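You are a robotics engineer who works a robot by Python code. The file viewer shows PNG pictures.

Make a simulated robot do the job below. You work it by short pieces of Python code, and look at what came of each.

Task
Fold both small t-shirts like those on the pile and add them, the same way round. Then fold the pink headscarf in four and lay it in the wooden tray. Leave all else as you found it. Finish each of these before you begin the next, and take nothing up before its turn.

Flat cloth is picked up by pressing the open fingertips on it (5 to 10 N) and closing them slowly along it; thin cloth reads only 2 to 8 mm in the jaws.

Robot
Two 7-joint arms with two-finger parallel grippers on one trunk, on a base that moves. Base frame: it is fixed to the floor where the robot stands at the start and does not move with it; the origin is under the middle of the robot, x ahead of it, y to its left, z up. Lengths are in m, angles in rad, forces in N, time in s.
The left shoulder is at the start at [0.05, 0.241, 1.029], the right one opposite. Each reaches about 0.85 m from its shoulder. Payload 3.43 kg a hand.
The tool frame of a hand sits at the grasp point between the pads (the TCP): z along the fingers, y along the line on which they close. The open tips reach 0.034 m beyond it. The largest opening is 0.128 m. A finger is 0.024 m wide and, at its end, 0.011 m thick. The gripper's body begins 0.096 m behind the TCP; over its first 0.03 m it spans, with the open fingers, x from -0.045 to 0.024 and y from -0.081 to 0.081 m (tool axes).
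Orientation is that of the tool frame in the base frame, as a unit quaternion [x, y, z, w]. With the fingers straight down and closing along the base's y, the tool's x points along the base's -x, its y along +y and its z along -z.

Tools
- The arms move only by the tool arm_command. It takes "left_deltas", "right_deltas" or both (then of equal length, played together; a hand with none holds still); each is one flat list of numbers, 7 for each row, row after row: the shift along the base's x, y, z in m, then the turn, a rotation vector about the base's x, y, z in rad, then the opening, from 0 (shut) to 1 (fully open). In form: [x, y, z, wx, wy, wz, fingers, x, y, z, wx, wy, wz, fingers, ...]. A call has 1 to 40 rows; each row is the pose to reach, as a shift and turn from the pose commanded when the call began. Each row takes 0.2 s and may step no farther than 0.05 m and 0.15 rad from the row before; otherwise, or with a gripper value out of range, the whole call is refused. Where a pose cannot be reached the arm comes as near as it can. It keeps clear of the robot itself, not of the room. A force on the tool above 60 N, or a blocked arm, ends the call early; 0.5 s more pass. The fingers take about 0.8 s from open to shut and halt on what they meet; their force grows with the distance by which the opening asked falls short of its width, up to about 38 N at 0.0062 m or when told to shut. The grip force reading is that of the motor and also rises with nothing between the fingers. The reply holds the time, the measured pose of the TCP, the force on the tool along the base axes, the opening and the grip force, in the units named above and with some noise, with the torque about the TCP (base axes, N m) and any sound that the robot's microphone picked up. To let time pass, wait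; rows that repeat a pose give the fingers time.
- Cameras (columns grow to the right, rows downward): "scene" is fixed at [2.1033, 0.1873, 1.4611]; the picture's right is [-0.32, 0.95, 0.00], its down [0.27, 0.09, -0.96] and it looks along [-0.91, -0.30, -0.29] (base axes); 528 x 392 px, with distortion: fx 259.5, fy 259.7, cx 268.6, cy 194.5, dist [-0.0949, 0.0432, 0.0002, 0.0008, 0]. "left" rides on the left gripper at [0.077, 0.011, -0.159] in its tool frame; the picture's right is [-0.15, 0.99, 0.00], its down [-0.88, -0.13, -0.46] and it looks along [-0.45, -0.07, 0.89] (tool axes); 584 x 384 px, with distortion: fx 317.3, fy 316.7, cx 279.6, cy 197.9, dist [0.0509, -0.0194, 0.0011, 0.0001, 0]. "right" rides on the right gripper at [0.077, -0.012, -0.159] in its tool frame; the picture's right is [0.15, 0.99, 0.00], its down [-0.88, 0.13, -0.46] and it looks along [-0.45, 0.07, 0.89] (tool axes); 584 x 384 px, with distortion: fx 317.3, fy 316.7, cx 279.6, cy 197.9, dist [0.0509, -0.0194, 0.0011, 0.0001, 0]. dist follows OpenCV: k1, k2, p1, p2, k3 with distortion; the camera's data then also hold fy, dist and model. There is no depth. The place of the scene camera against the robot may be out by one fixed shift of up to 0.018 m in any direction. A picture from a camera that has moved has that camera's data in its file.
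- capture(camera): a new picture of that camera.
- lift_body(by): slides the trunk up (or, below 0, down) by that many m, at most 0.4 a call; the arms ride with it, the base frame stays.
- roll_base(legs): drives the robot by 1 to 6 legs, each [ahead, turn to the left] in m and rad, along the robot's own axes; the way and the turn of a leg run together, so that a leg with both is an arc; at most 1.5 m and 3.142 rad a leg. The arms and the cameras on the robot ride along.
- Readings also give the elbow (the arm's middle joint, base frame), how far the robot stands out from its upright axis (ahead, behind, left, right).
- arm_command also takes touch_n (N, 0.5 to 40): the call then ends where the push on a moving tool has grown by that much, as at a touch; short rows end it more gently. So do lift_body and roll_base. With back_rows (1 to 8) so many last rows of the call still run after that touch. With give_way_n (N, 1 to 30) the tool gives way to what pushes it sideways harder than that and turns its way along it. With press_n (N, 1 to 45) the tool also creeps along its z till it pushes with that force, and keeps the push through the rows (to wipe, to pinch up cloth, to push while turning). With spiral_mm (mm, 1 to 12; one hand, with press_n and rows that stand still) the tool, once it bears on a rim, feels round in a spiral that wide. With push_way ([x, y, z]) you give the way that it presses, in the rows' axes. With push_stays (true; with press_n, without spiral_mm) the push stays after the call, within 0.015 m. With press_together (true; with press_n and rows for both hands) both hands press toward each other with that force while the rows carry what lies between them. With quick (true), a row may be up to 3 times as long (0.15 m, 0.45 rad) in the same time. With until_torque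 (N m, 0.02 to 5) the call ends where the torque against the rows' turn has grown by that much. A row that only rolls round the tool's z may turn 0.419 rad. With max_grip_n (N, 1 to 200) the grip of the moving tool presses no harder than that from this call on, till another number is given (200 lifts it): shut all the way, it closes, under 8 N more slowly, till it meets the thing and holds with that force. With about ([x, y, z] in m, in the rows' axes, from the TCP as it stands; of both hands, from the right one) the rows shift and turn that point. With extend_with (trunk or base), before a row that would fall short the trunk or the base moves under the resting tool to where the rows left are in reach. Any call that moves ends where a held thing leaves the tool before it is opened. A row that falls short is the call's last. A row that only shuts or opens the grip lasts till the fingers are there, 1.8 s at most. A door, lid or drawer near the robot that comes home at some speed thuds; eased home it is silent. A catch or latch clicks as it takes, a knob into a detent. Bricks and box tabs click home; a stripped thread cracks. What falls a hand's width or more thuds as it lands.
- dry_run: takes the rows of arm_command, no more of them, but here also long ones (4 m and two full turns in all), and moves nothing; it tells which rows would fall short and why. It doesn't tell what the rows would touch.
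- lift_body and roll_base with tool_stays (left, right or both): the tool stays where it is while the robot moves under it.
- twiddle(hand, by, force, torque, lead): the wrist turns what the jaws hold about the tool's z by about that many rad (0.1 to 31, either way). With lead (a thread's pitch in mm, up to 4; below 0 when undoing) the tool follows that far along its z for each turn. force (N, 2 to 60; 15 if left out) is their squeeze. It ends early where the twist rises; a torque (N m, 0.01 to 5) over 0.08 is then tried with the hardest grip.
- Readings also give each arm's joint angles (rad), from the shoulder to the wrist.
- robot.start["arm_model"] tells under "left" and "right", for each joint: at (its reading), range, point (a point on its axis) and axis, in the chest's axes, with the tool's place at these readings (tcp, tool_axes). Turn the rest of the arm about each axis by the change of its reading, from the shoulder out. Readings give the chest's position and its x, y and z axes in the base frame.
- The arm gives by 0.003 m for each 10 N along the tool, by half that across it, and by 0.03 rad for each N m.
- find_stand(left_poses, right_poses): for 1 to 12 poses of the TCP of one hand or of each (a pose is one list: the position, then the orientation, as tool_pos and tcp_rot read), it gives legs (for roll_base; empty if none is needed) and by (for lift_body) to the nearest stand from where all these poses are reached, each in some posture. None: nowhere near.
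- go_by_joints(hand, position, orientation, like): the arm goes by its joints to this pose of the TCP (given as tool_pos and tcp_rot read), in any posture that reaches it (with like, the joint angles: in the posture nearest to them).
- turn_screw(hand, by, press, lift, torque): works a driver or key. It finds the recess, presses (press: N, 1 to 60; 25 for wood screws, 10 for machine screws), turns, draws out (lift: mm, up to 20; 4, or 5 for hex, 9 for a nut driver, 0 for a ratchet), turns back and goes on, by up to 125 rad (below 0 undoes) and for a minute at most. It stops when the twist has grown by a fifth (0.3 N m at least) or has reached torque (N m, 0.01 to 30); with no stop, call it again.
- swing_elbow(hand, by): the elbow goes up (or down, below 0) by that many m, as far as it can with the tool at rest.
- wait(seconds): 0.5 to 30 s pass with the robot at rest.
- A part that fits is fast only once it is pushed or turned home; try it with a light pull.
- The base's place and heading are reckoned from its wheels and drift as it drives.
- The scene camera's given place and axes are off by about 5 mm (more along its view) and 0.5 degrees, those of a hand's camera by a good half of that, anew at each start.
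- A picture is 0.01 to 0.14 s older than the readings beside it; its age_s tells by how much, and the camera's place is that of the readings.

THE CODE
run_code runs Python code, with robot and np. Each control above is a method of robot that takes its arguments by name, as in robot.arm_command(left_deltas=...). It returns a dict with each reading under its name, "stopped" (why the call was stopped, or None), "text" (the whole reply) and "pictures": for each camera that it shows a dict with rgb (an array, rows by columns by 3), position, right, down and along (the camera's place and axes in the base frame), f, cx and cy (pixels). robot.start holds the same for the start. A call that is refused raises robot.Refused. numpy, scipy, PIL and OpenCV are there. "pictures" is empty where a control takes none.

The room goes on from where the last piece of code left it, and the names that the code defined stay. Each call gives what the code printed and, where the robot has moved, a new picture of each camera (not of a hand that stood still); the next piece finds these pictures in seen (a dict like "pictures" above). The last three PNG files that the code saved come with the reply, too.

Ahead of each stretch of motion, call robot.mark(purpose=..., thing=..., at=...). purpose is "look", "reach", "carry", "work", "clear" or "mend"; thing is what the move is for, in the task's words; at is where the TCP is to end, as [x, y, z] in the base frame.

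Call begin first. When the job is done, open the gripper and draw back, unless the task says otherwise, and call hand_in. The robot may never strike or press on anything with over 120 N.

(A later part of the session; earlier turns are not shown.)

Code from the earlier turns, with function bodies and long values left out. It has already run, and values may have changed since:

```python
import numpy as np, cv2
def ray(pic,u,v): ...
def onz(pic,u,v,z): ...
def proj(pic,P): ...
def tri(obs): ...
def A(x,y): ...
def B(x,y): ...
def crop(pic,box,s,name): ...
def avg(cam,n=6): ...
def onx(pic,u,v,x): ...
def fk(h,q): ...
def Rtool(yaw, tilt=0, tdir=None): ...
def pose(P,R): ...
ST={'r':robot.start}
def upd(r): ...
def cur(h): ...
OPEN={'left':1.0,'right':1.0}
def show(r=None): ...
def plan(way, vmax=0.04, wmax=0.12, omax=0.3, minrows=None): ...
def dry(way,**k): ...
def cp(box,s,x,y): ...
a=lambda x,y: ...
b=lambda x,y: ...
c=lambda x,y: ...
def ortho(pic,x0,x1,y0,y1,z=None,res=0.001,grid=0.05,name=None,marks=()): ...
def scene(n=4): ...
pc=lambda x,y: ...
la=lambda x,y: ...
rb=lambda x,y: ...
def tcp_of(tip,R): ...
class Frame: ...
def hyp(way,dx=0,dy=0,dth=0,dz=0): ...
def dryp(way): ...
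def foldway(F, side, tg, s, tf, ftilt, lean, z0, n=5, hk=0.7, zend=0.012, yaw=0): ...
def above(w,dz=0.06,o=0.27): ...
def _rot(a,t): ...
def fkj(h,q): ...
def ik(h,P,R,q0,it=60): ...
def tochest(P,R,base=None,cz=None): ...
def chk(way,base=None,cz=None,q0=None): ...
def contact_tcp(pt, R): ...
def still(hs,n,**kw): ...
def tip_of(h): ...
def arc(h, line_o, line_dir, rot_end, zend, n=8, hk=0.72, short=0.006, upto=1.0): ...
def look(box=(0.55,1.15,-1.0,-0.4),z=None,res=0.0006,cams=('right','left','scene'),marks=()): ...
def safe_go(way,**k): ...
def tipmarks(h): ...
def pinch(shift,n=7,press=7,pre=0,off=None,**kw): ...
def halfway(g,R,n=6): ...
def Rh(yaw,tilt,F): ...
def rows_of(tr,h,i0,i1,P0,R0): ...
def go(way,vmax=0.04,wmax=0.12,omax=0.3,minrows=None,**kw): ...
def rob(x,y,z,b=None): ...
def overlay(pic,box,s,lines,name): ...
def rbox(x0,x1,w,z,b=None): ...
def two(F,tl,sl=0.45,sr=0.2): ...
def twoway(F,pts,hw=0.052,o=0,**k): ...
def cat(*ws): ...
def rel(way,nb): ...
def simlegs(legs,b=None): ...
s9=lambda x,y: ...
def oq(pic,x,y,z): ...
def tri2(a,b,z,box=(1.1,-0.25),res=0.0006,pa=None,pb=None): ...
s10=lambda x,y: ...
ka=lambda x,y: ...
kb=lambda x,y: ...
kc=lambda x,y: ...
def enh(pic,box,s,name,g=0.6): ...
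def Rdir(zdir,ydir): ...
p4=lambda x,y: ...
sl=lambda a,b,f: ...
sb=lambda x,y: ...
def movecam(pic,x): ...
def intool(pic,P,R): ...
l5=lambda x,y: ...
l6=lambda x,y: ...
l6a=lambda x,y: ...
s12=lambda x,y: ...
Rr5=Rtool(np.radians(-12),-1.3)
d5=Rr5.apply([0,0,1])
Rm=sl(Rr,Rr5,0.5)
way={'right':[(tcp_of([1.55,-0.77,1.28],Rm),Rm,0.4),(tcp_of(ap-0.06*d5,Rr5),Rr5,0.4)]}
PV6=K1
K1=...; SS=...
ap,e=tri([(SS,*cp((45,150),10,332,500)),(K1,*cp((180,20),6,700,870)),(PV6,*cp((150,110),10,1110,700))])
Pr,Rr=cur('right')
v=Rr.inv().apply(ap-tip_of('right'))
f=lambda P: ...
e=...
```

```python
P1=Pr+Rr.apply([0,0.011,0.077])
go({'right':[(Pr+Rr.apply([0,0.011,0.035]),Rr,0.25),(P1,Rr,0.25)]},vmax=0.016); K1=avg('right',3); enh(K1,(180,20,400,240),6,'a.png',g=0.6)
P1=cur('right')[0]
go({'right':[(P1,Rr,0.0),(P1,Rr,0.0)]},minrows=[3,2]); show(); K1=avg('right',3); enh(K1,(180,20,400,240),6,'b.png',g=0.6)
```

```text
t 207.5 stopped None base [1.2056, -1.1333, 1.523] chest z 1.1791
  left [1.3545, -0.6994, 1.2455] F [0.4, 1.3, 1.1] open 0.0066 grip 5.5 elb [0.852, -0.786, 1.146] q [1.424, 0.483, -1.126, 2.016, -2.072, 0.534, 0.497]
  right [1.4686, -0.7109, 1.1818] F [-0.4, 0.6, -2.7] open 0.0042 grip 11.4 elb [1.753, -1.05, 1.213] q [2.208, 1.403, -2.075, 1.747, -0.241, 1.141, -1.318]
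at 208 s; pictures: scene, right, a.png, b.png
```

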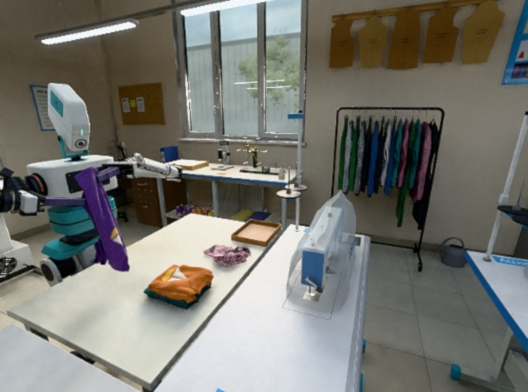

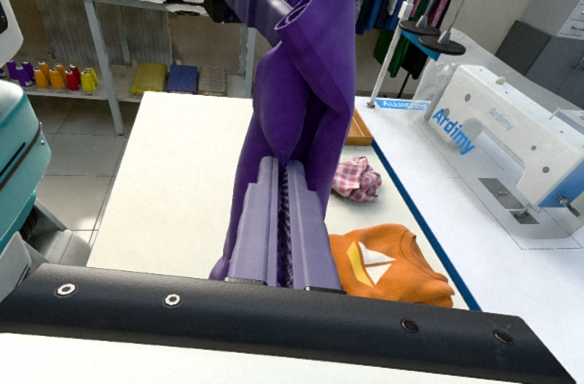

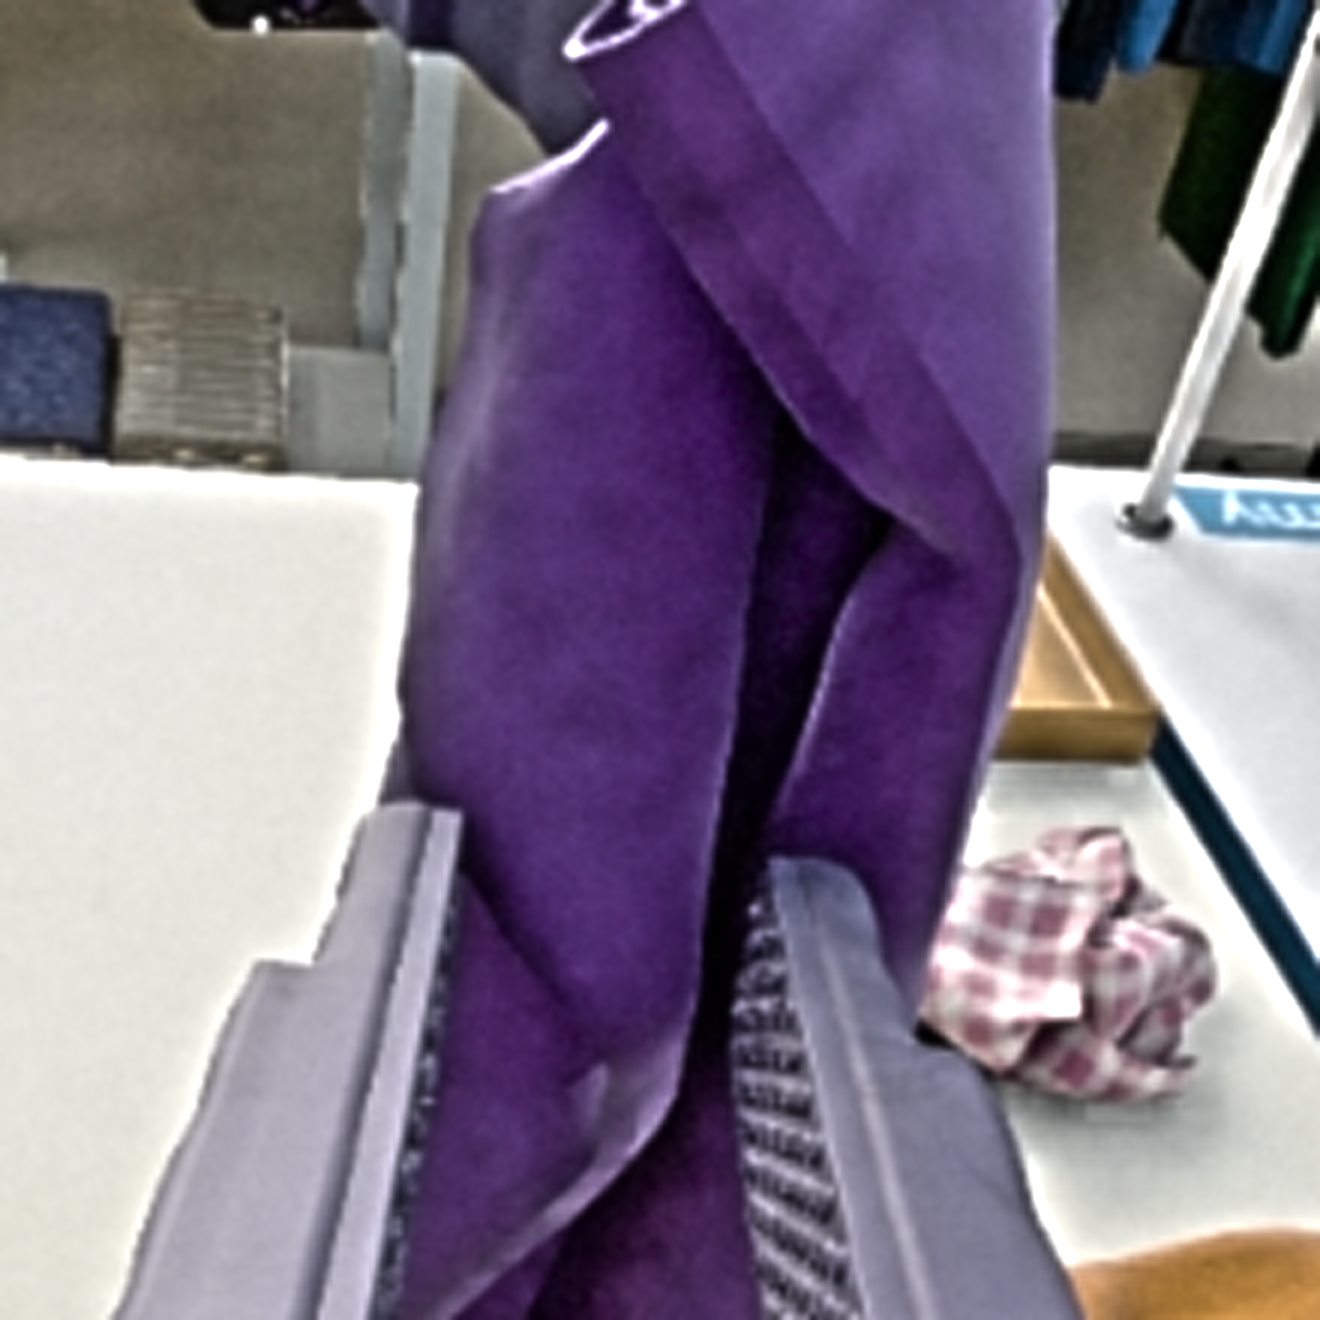

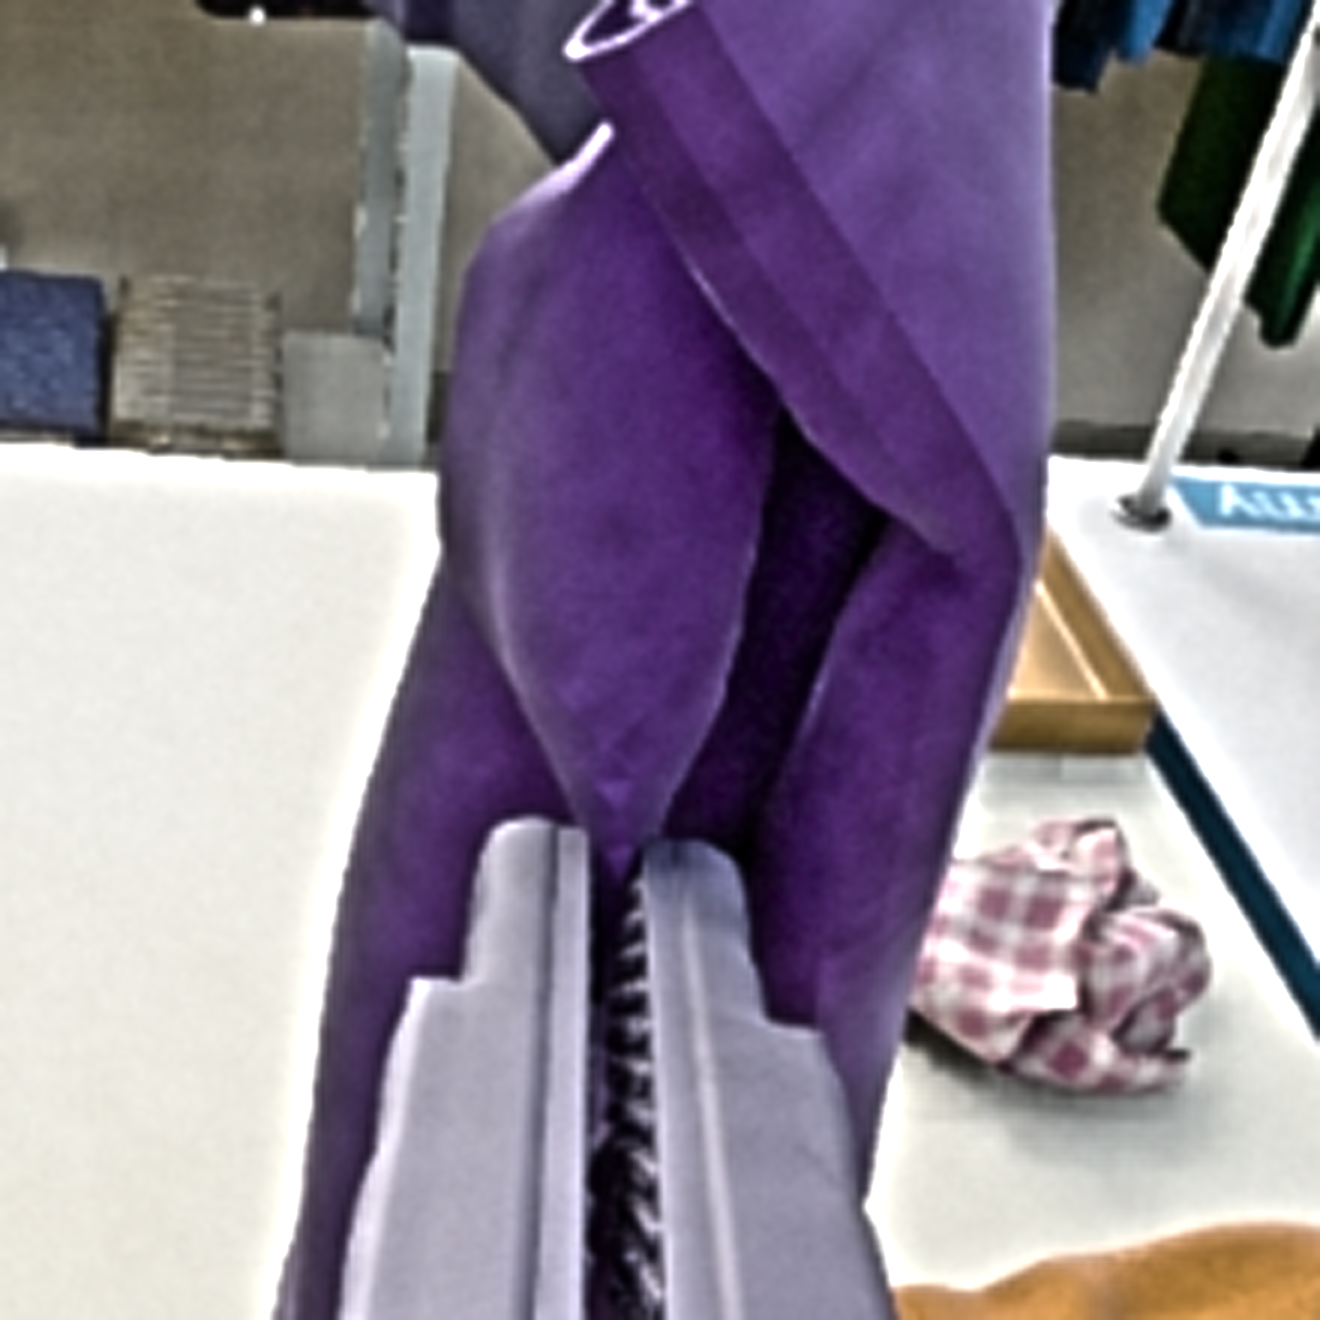

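```python
import inspect
show(ST['r']) if True else None
```

```text
t 207.5 stopped None base [1.2056, -1.1333, 1.523] chest z 1.1791
  left [1.3545, -0.6994, 1.2455] F [0.4, 1.3, 1.1] open 0.0066 grip 5.5 elb [0.852, -0.786, 1.146] q [1.424, 0.483, -1.126, 2.016, -2.072, 0.534, 0.497]
  right [1.4686, -0.7109, 1.1818] F [-0.4, 0.6, -2.7] open 0.0042 grip 11.4 elb [1.753, -1.05, 1.213] q [2.208, 1.403, -2.075, 1.747, -0.241, 1.141, -1.318]
at 208 s; pictures: none, as the robot has not moved
```

```python
from PIL import Image
s=scene(6)
L=avg('left',4); Rr=avg('right',4)
print(type(s), s.keys() if isinstance(s,dict) else None)
Image.fromarray(np.clip(L['rgb'],0,255).astype(np.uint8)).resize((1168,768),Image.LANCZOS).save('a.png')
Image.fromarray(np.clip(Rr['rgb'],0,255).astype(np.uint8)).resize((1168,768),Image.LANCZOS).save('b.png')
Image.fromarray(np.clip(s['rgb'],0,255).astype(np.uint8)).resize((1320,980),Image.LANCZOS).save('c.png')
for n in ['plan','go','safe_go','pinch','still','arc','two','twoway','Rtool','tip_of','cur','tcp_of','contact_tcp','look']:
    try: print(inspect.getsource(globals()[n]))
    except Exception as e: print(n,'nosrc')
```

```text
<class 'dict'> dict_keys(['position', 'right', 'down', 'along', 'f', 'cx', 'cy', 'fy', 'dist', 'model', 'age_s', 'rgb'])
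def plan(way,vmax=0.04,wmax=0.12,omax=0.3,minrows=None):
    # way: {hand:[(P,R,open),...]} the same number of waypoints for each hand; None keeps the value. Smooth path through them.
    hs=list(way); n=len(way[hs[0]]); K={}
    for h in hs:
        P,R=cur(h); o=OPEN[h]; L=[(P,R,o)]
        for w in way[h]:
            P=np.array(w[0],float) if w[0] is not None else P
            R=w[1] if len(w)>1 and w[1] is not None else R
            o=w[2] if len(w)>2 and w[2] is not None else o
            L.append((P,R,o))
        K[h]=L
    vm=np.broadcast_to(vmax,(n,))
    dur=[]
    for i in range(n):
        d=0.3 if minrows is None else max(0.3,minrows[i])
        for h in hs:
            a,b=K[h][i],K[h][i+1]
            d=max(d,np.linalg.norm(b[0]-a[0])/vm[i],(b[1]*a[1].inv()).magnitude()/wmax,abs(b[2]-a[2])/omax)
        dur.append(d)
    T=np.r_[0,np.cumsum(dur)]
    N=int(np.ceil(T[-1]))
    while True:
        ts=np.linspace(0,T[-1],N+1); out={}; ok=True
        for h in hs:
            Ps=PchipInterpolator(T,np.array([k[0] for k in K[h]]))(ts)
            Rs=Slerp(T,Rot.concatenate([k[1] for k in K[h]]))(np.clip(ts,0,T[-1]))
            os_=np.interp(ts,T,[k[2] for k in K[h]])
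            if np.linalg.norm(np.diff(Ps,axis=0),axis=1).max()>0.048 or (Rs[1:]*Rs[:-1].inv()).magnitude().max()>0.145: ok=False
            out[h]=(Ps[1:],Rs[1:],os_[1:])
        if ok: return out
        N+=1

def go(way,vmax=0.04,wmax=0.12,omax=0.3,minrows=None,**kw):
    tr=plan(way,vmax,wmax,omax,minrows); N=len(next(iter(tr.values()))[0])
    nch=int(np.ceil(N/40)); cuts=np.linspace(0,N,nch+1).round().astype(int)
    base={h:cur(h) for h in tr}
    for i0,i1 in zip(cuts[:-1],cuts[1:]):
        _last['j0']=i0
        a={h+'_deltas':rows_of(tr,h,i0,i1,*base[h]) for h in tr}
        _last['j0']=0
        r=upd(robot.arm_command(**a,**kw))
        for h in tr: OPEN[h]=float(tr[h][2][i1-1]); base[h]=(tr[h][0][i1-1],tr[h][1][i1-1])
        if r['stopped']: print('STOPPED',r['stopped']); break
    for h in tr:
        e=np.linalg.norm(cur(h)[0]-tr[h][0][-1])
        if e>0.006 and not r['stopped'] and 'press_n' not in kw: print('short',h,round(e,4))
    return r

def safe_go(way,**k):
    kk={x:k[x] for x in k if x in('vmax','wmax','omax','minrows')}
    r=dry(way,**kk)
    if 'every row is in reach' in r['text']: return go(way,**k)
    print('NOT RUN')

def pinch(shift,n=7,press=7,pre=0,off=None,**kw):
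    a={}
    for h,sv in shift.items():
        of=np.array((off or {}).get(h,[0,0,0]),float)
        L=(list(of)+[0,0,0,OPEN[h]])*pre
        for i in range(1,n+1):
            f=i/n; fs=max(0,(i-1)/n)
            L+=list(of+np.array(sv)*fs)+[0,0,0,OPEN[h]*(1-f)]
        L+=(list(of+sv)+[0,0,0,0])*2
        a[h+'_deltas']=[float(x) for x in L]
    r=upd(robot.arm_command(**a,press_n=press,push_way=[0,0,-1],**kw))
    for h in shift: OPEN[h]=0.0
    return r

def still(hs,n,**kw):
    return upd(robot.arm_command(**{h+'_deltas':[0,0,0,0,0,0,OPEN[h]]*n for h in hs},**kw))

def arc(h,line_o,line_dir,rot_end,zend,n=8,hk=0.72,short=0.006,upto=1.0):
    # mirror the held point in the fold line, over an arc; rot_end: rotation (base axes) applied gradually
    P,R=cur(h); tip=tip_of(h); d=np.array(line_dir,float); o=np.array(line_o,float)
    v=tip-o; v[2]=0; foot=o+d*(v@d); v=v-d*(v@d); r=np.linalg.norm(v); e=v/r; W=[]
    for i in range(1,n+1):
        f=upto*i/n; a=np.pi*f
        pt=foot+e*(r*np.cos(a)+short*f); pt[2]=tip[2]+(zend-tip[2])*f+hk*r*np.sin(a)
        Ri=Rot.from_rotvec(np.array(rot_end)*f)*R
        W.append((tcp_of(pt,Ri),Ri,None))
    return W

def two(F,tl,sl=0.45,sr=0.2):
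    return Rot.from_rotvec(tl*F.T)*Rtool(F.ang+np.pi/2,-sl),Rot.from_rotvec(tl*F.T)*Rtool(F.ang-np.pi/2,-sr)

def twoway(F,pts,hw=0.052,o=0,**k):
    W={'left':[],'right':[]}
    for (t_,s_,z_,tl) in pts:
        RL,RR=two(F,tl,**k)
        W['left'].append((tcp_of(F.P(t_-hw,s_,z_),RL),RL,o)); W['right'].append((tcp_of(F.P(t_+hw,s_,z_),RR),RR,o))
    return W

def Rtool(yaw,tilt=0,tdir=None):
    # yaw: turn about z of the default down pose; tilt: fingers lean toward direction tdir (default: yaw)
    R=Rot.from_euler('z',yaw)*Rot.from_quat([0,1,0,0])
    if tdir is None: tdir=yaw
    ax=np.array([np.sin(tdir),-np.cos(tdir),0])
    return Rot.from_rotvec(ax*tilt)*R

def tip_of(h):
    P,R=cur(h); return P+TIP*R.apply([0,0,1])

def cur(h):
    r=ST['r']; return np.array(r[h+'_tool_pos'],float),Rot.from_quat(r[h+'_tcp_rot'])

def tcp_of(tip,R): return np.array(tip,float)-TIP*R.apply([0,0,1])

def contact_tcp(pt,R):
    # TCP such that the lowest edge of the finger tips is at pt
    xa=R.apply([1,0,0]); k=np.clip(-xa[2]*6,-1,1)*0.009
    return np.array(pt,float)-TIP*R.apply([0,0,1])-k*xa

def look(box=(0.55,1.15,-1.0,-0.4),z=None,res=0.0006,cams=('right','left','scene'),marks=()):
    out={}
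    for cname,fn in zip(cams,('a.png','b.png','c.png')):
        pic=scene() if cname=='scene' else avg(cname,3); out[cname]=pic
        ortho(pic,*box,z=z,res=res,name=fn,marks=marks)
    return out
at 209 s; pictures: a.png, b.png, c.png
```

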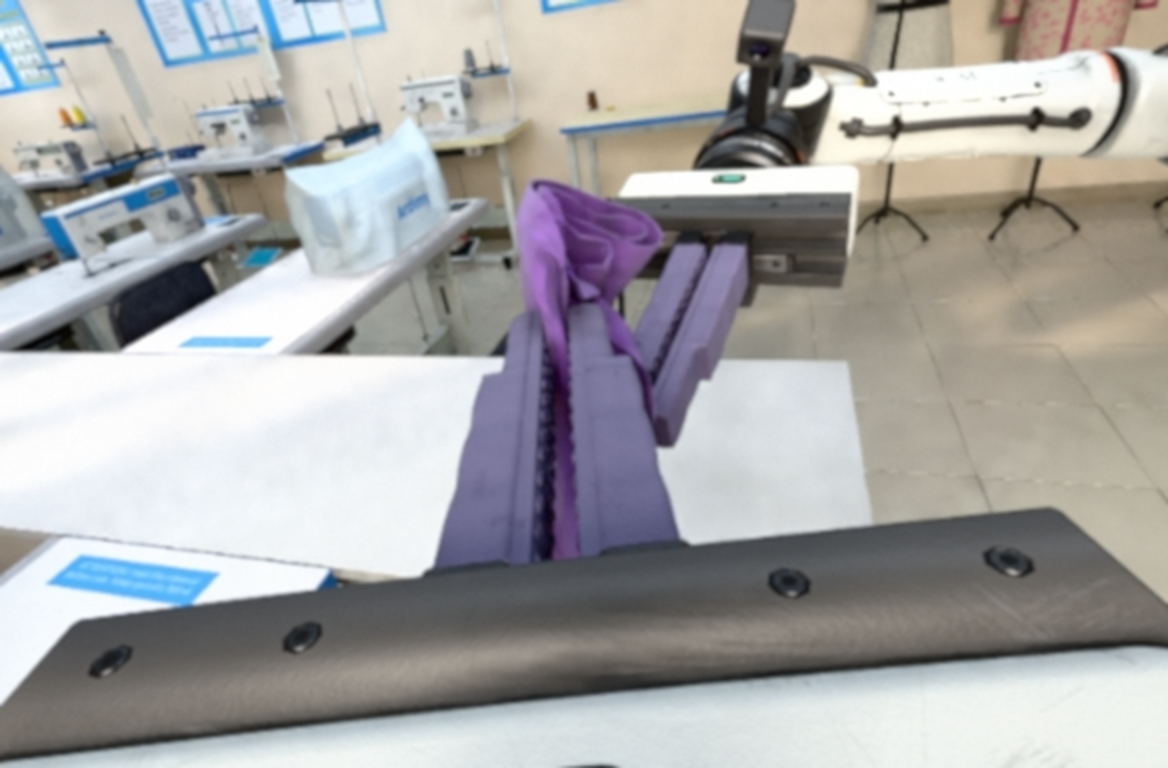

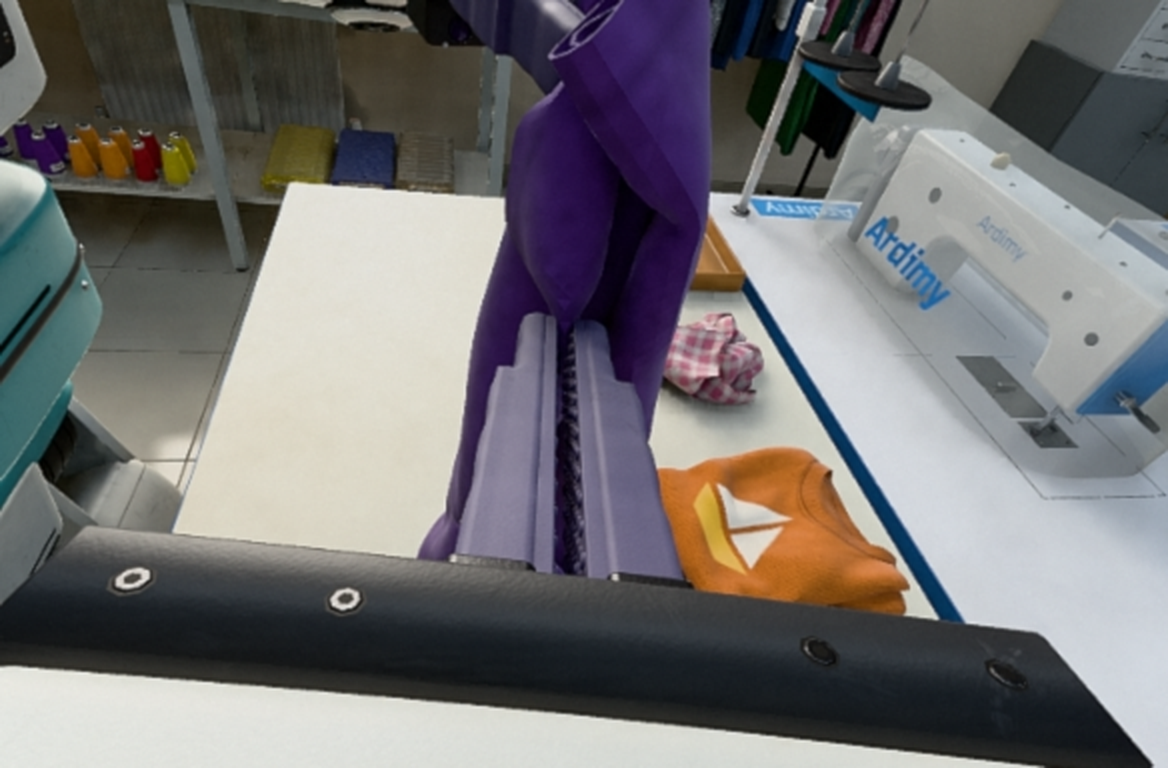

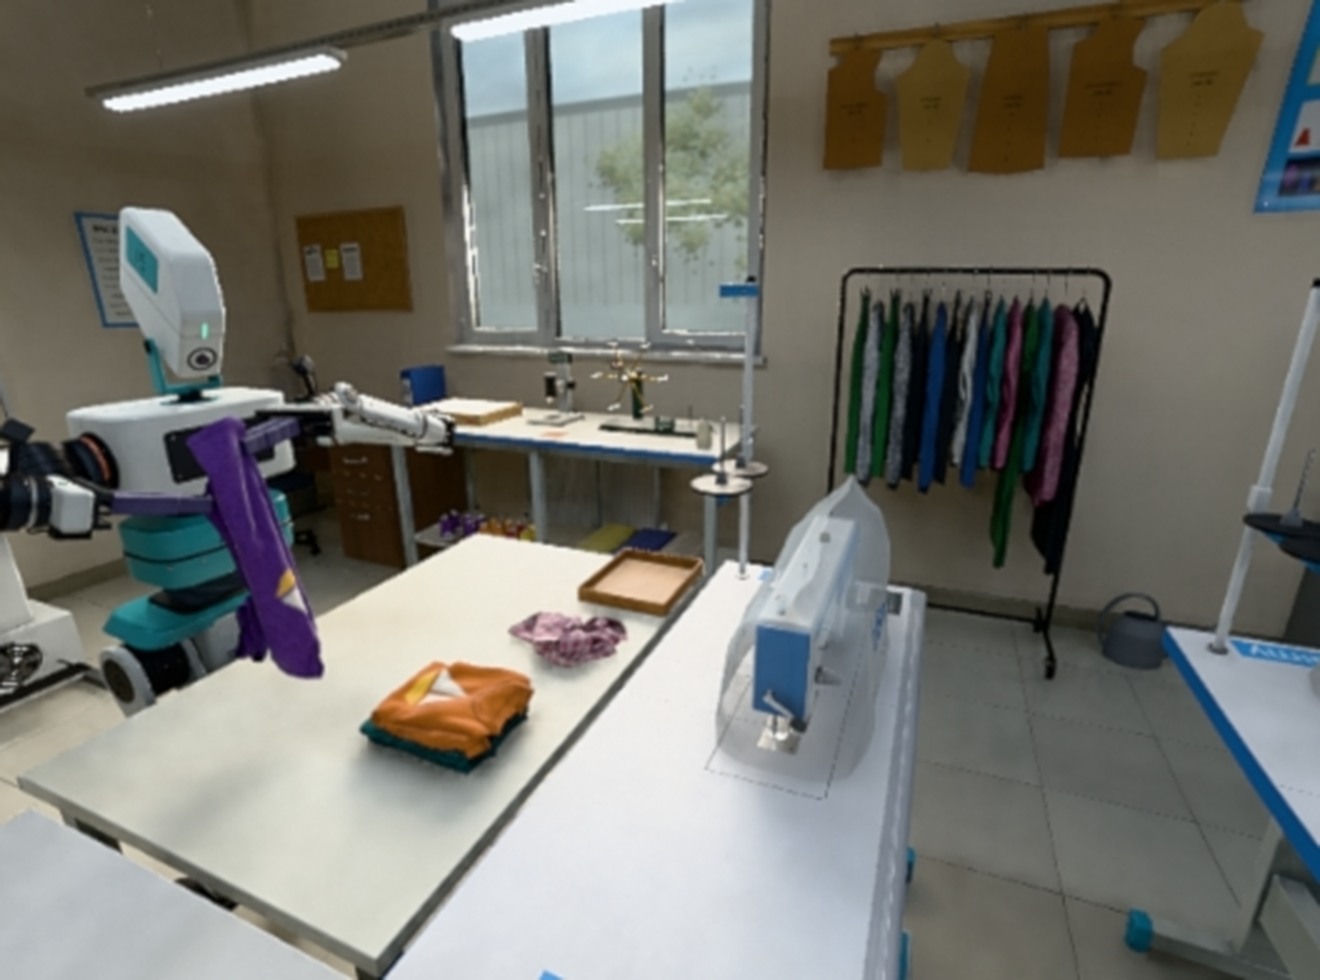

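```python
print(OPEN, tip_of('left'), tip_of('right'))
PL,RL=cur('left'); PR,RR=cur('right')
wayL=[(PL+np.array([-0.10,0,-0.005]),RL,0)]
wayR=[(PR+np.array([0.0,0,0.03]),RR,0)]
robot.mark(purpose='work',thing='purple t-shirt',at=[float(x) for x in wayL[0][0]])
r=safe_go({'left':wayL,'right':wayR},vmax=0.012)
show(r)
print(np.linalg.norm(tip_of('left')-tip_of('right')))
```

```text
{'left': 0.0, 'right': 0.0} [ 1.3871 -0.6901  1.2431] [ 1.4366 -0.7041  1.1724]
9 rows: every row is in reach
STOPPED stopped in row 9 (left hand): the held thing left the tool; the commanded pose is now the measured one
t 211.2 stopped stopped in row 9 (left hand): the held thing left the tool; the commanded pose is now the measured one base [1.2056, -1.1333, 1.523] chest z 1.1786
  left [1.2575, -0.7, 1.2405] F [1.5, 1.3, 0.2] open 0.0 grip 24.0 elb [0.759, -0.842, 1.153] q [1.415, 0.834, -1.114, 2.152, -1.632, 0.412, 0.15]
  right [1.4693, -0.7103, 1.2111] F [-0.8, -0.5, -3.6] open 0.0038 grip 10.2 elb [1.751, -1.047, 1.219] q [2.248, 1.381, -2.037, 1.717, -0.243, 1.173, -1.241]
0.15221421575944702
at 211 s; pictures: scene, right, left
```

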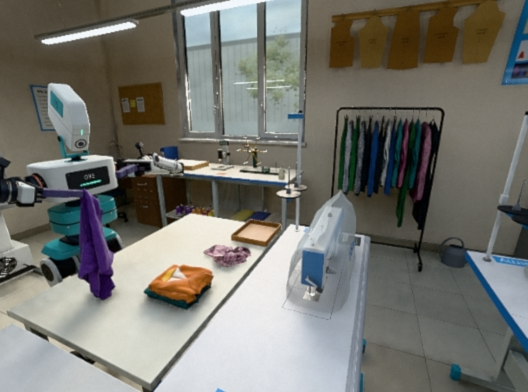

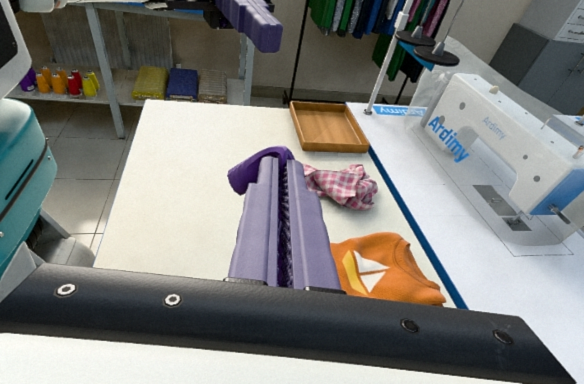

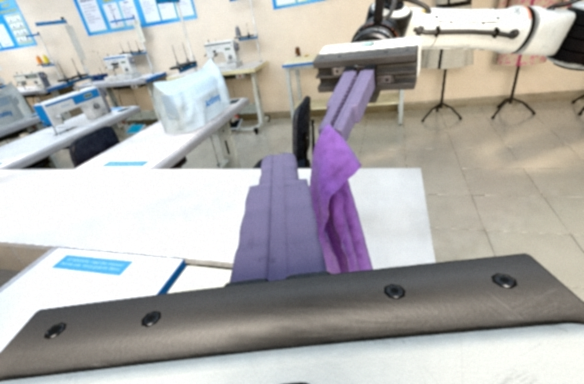

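```python
s=scene(8); L=avg('left',4); Rr=avg('right',4)
enh(s,(30,160,190,320),6,'c.png',0.6)
enh(L,(230,60,450,300),4,'a.png',0.9)
enh(Rr,(180,110,380,300),4,'b.png',0.7)
print(tip_of('right'), proj(s,tip_of('right')))
```

```text
[ 1.4373 -0.7035  1.2017] [[ 83.88   192.5073]]
at 215 s; pictures: c.png, a.png, b.png
```

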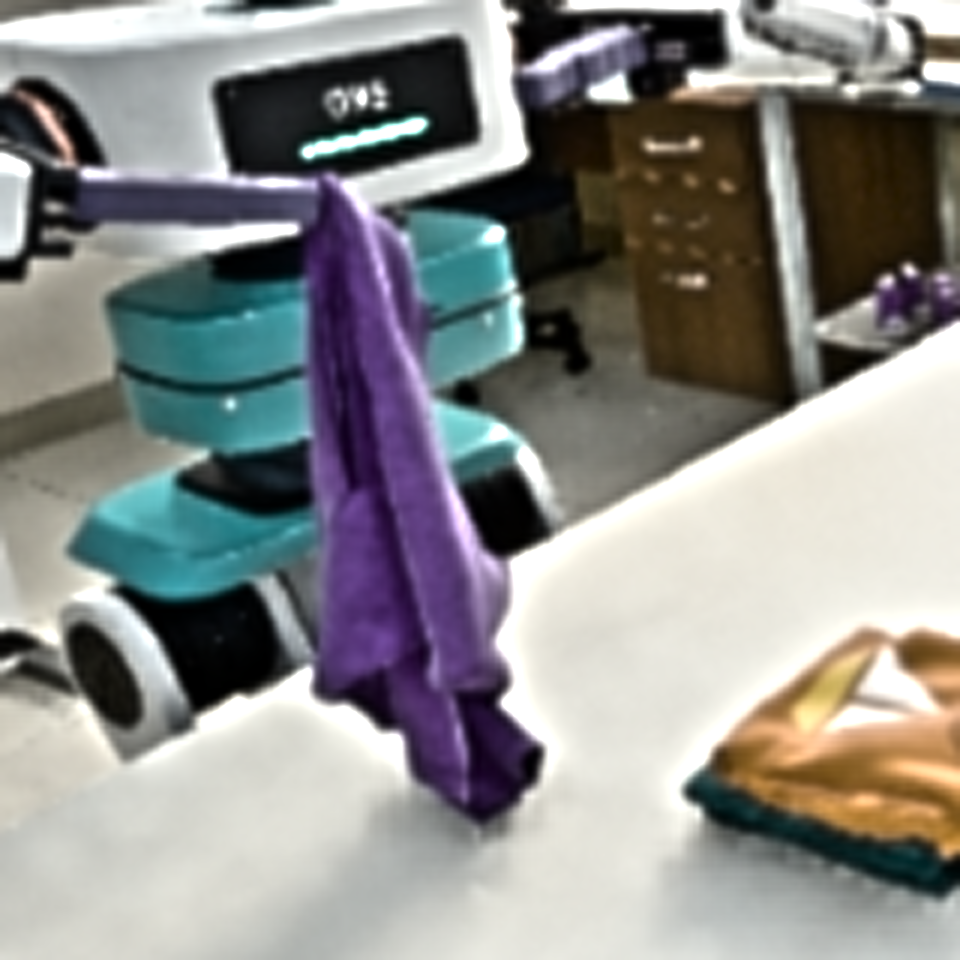

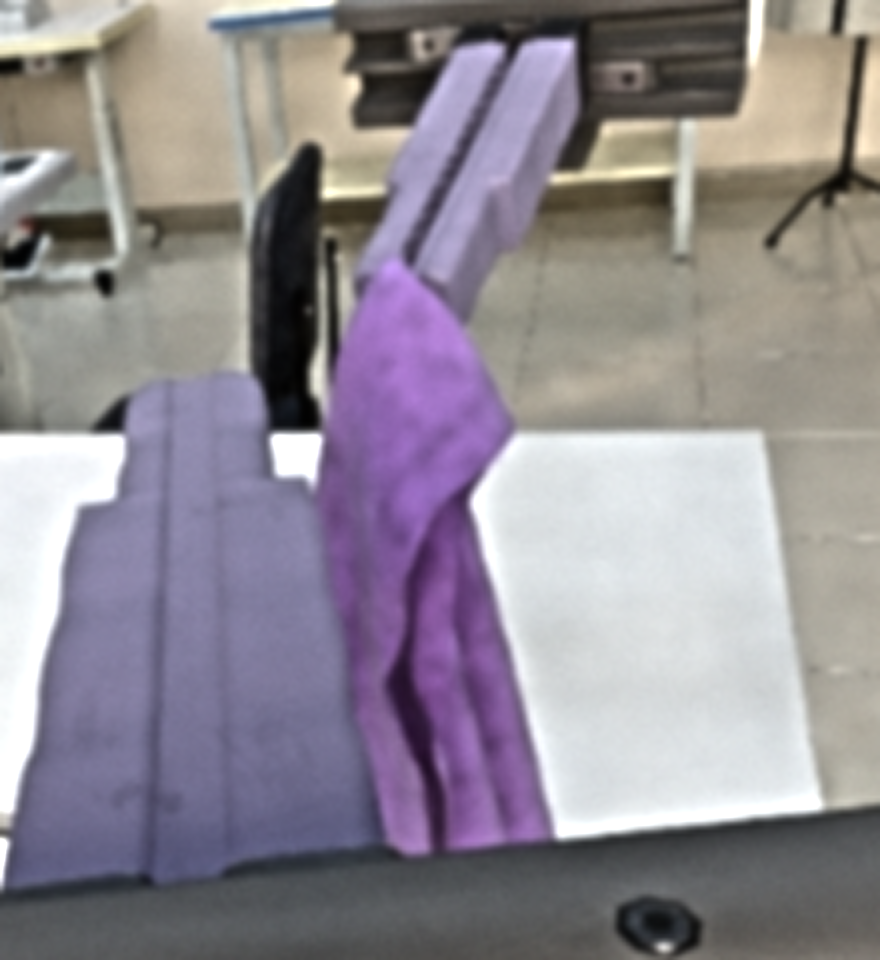

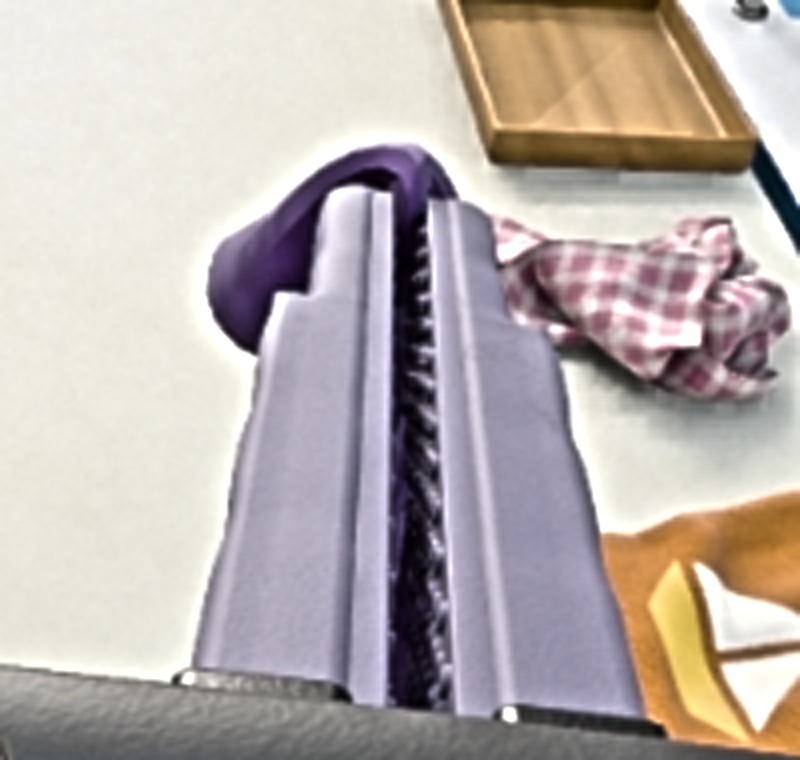

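```python
PL,RL=cur('left'); PR,RR=cur('right')
RL2=Rtool(np.pi+np.radians(10),-1.45)
wayL=[(np.array([1.20,-0.735,1.06]),RL2,0.7)]
wayR=[(PR+np.array([0.0,0,0.07]),RR,0)]
robot.mark(purpose='mend',thing='purple t-shirt',at=[1.20,-0.735,1.06])
r=safe_go({'left':wayL,'right':wayR},vmax=0.03)
show(r)
s=scene(8); L=avg('left',4)
enh(s,(30,150,190,310),6,'c.png',0.6)
enh(L,(130,0,430,300),3.3,'a.png',0.9)
```

```text
7 rows: every row is in reach
t 216.6 stopped None base [1.2056, -1.1333, 1.523] chest z 1.1786
  left [1.1999, -0.7349, 1.0598] F [1.6, 1.7, 0.3] open 0.0899 grip 0.0 elb [0.716, -0.936, 1.053] q [0.716, 1.018, -0.929, 2.208, -1.061, 0.412, -0.911]
  right [1.4693, -0.7102, 1.2817] F [1.0, 1.0, -4.7] open 0.0038 grip 10.6 elb [1.745, -1.033, 1.241] q [2.318, 1.306, -1.937, 1.614, -0.239, 1.25, -1.084]
at 217 s; pictures: scene, right, left, c.png, a.png
```

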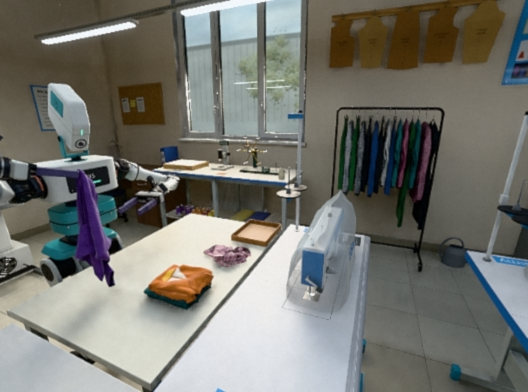

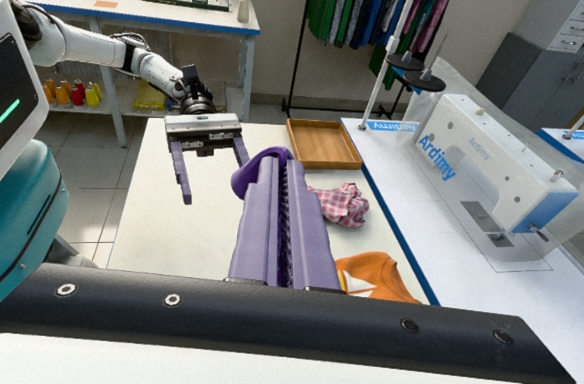

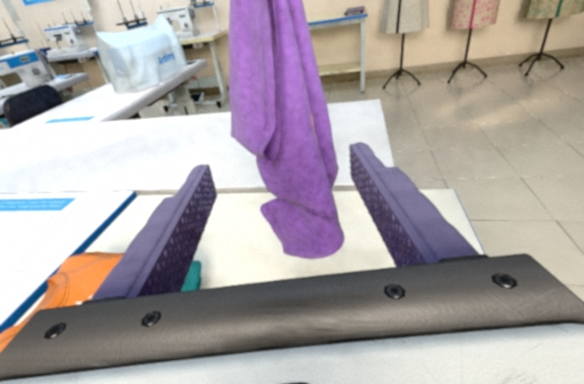

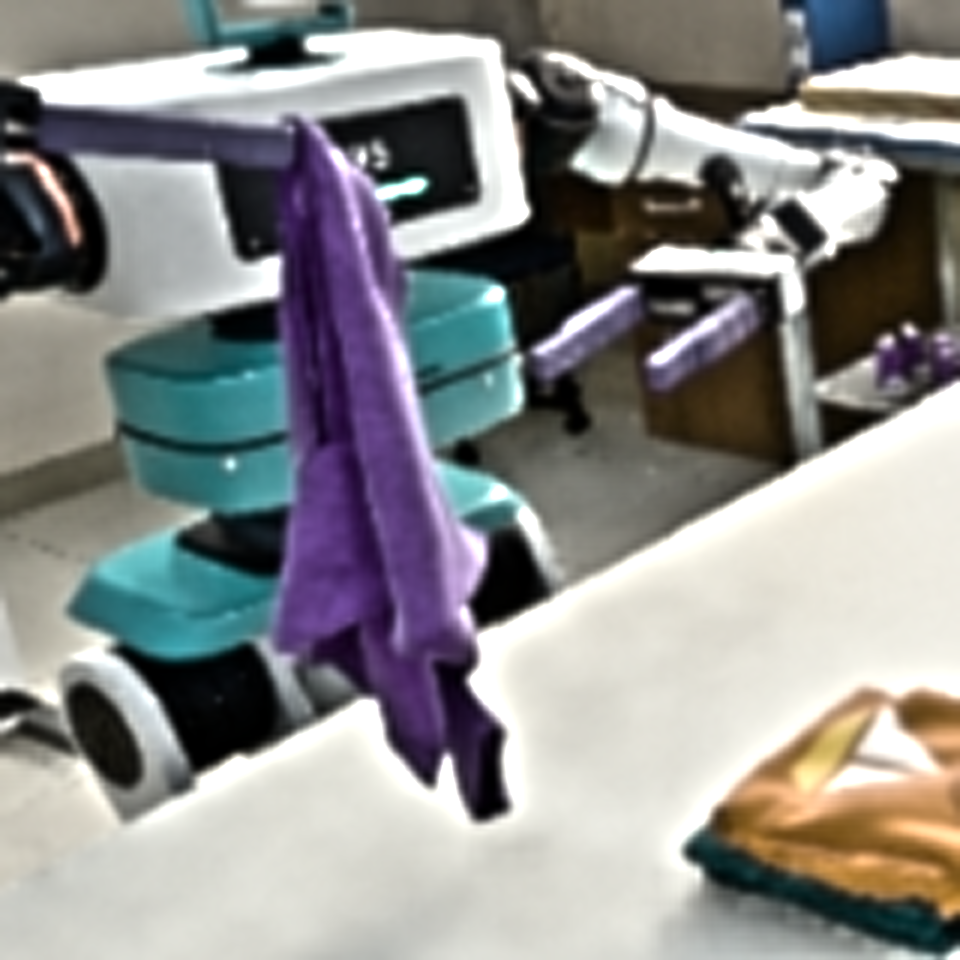

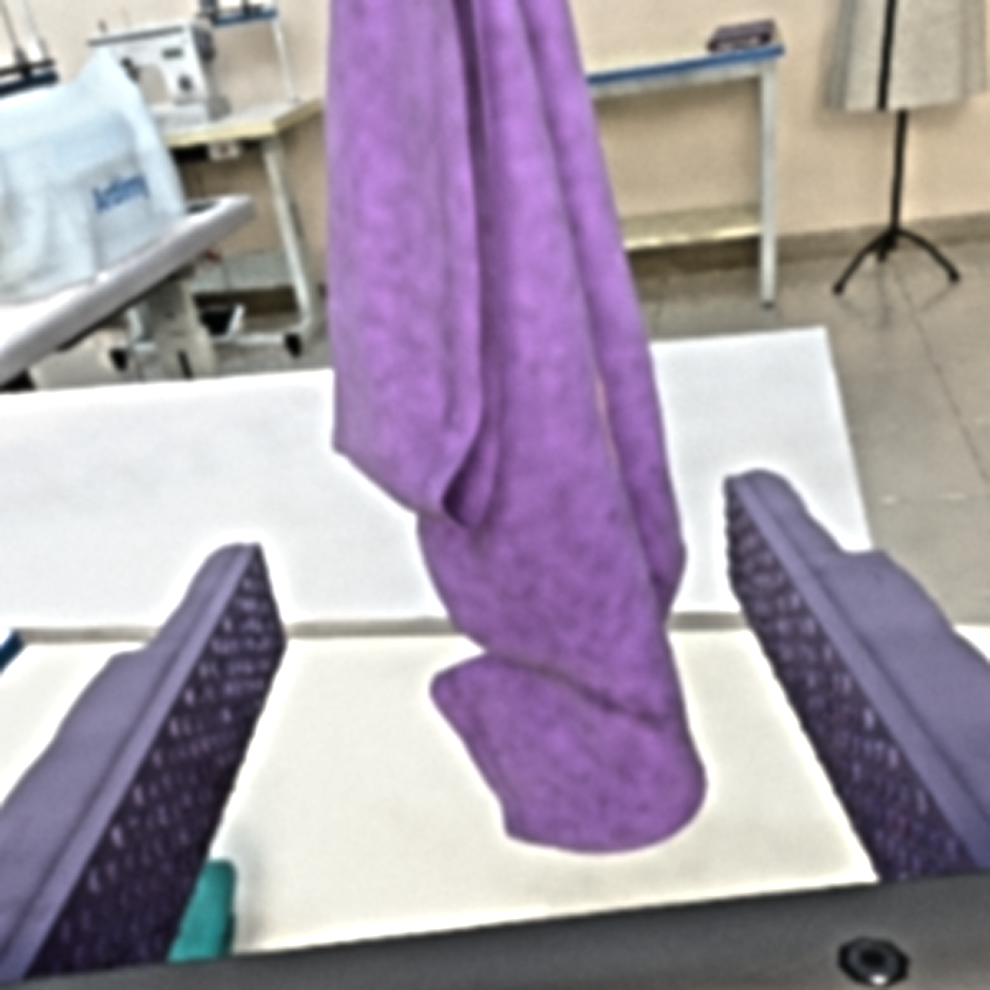

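```python
L=avg('left',10); s=scene(10)
enh(L,(210,60,350,200),7,'a.png',0.9)
enh(s,(65,200,130,295),10,'c.png',0.6)
L1=L
print(tri([(L,231.5,134.8),(s,110.8,242.5)]))
print(L['position'],L['along'])
```

```text
(array([ 1.4228, -0.6294,  1.0075]), [array([ 0.8, -0.9]), array([0.4, 0.2])])
[ 1.0552 -0.7723  1.1562] [ 0.8077  0.2102 -0.5509]
at 217 s; pictures: a.png, c.png
```

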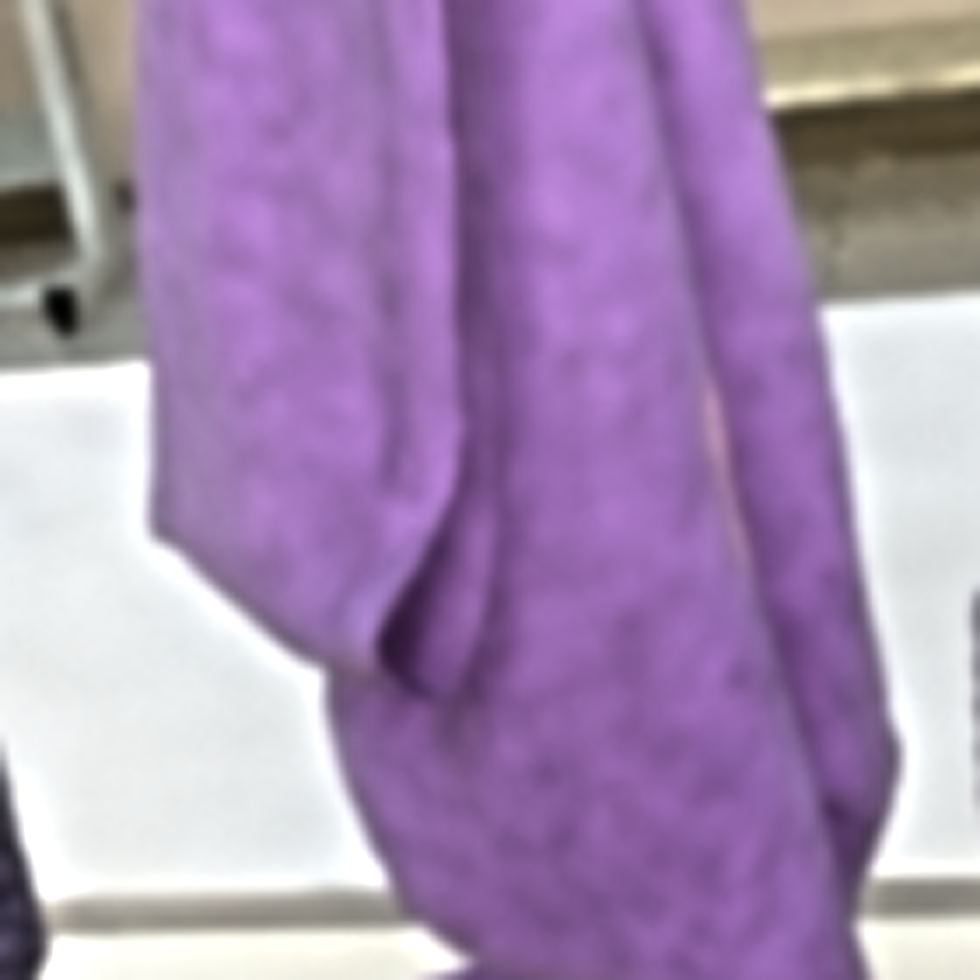

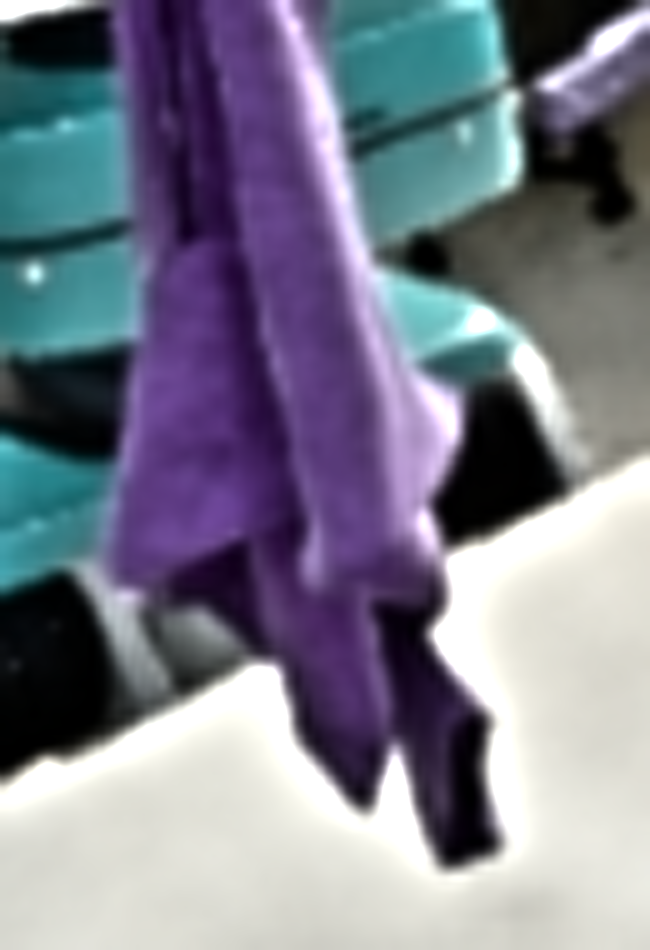

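```python
for x in (1.36,1.38,1.40,1.42):
    print(x, onx(L1,264.3,152.5,x), onx(L1,273,159.5,x), onx(L1,276,121,x))
RL2=Rtool(np.pi+np.radians(25),-1.5)
tipT=np.array([1.315,-0.725,1.015])
robot.mark(purpose='reach',thing='purple t-shirt hem corner',at=[float(x) for x in tcp_of(tipT,RL2)])
r=safe_go({'left':[(tcp_of(tipT,RL2),RL2,0.4)]},vmax=0.03)
show(r)
L2=avg('left',8)
enh(L2,(150,0,430,280),3.5,'a.png',0.9)
```

```text
1.36 [ 1.36   -0.6849  1.0089] [ 1.36   -0.6931  0.9998] [ 1.36   -0.7032  1.0431]
1.38 [ 1.38   -0.6791  0.9992] [ 1.38   -0.6879  0.9895] [ 1.38   -0.6987  1.0357]
1.4 [ 1.4    -0.6734  0.9895] [ 1.4    -0.6827  0.9792] [ 1.4    -0.6941  1.0283]
1.42 [ 1.42   -0.6676  0.9798] [ 1.42   -0.6776  0.969 ] [ 1.42   -0.6896  1.0209]
4 rows: every row is in reach
t 218.6 stopped None base [1.2056, -1.1333, 1.523] chest z 1.1793
  left [1.2844, -0.7391, 1.0179] F [0.7, 1.1, 0.0] open 0.0511 grip 0.2 elb [0.806, -0.946, 0.945] q [0.421, 0.614, -0.915, 2.269, -2.602, 0.447, 0.208]
  right [1.469, -0.7103, 1.2812] F [1.1, 1.7, -4.1] open 0.0038 grip 10.5 elb [1.745, -1.034, 1.241] q [2.316, 1.307, -1.937, 1.618, -0.239, 1.248, -1.086]
at 219 s; pictures: scene, left, a.png
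```

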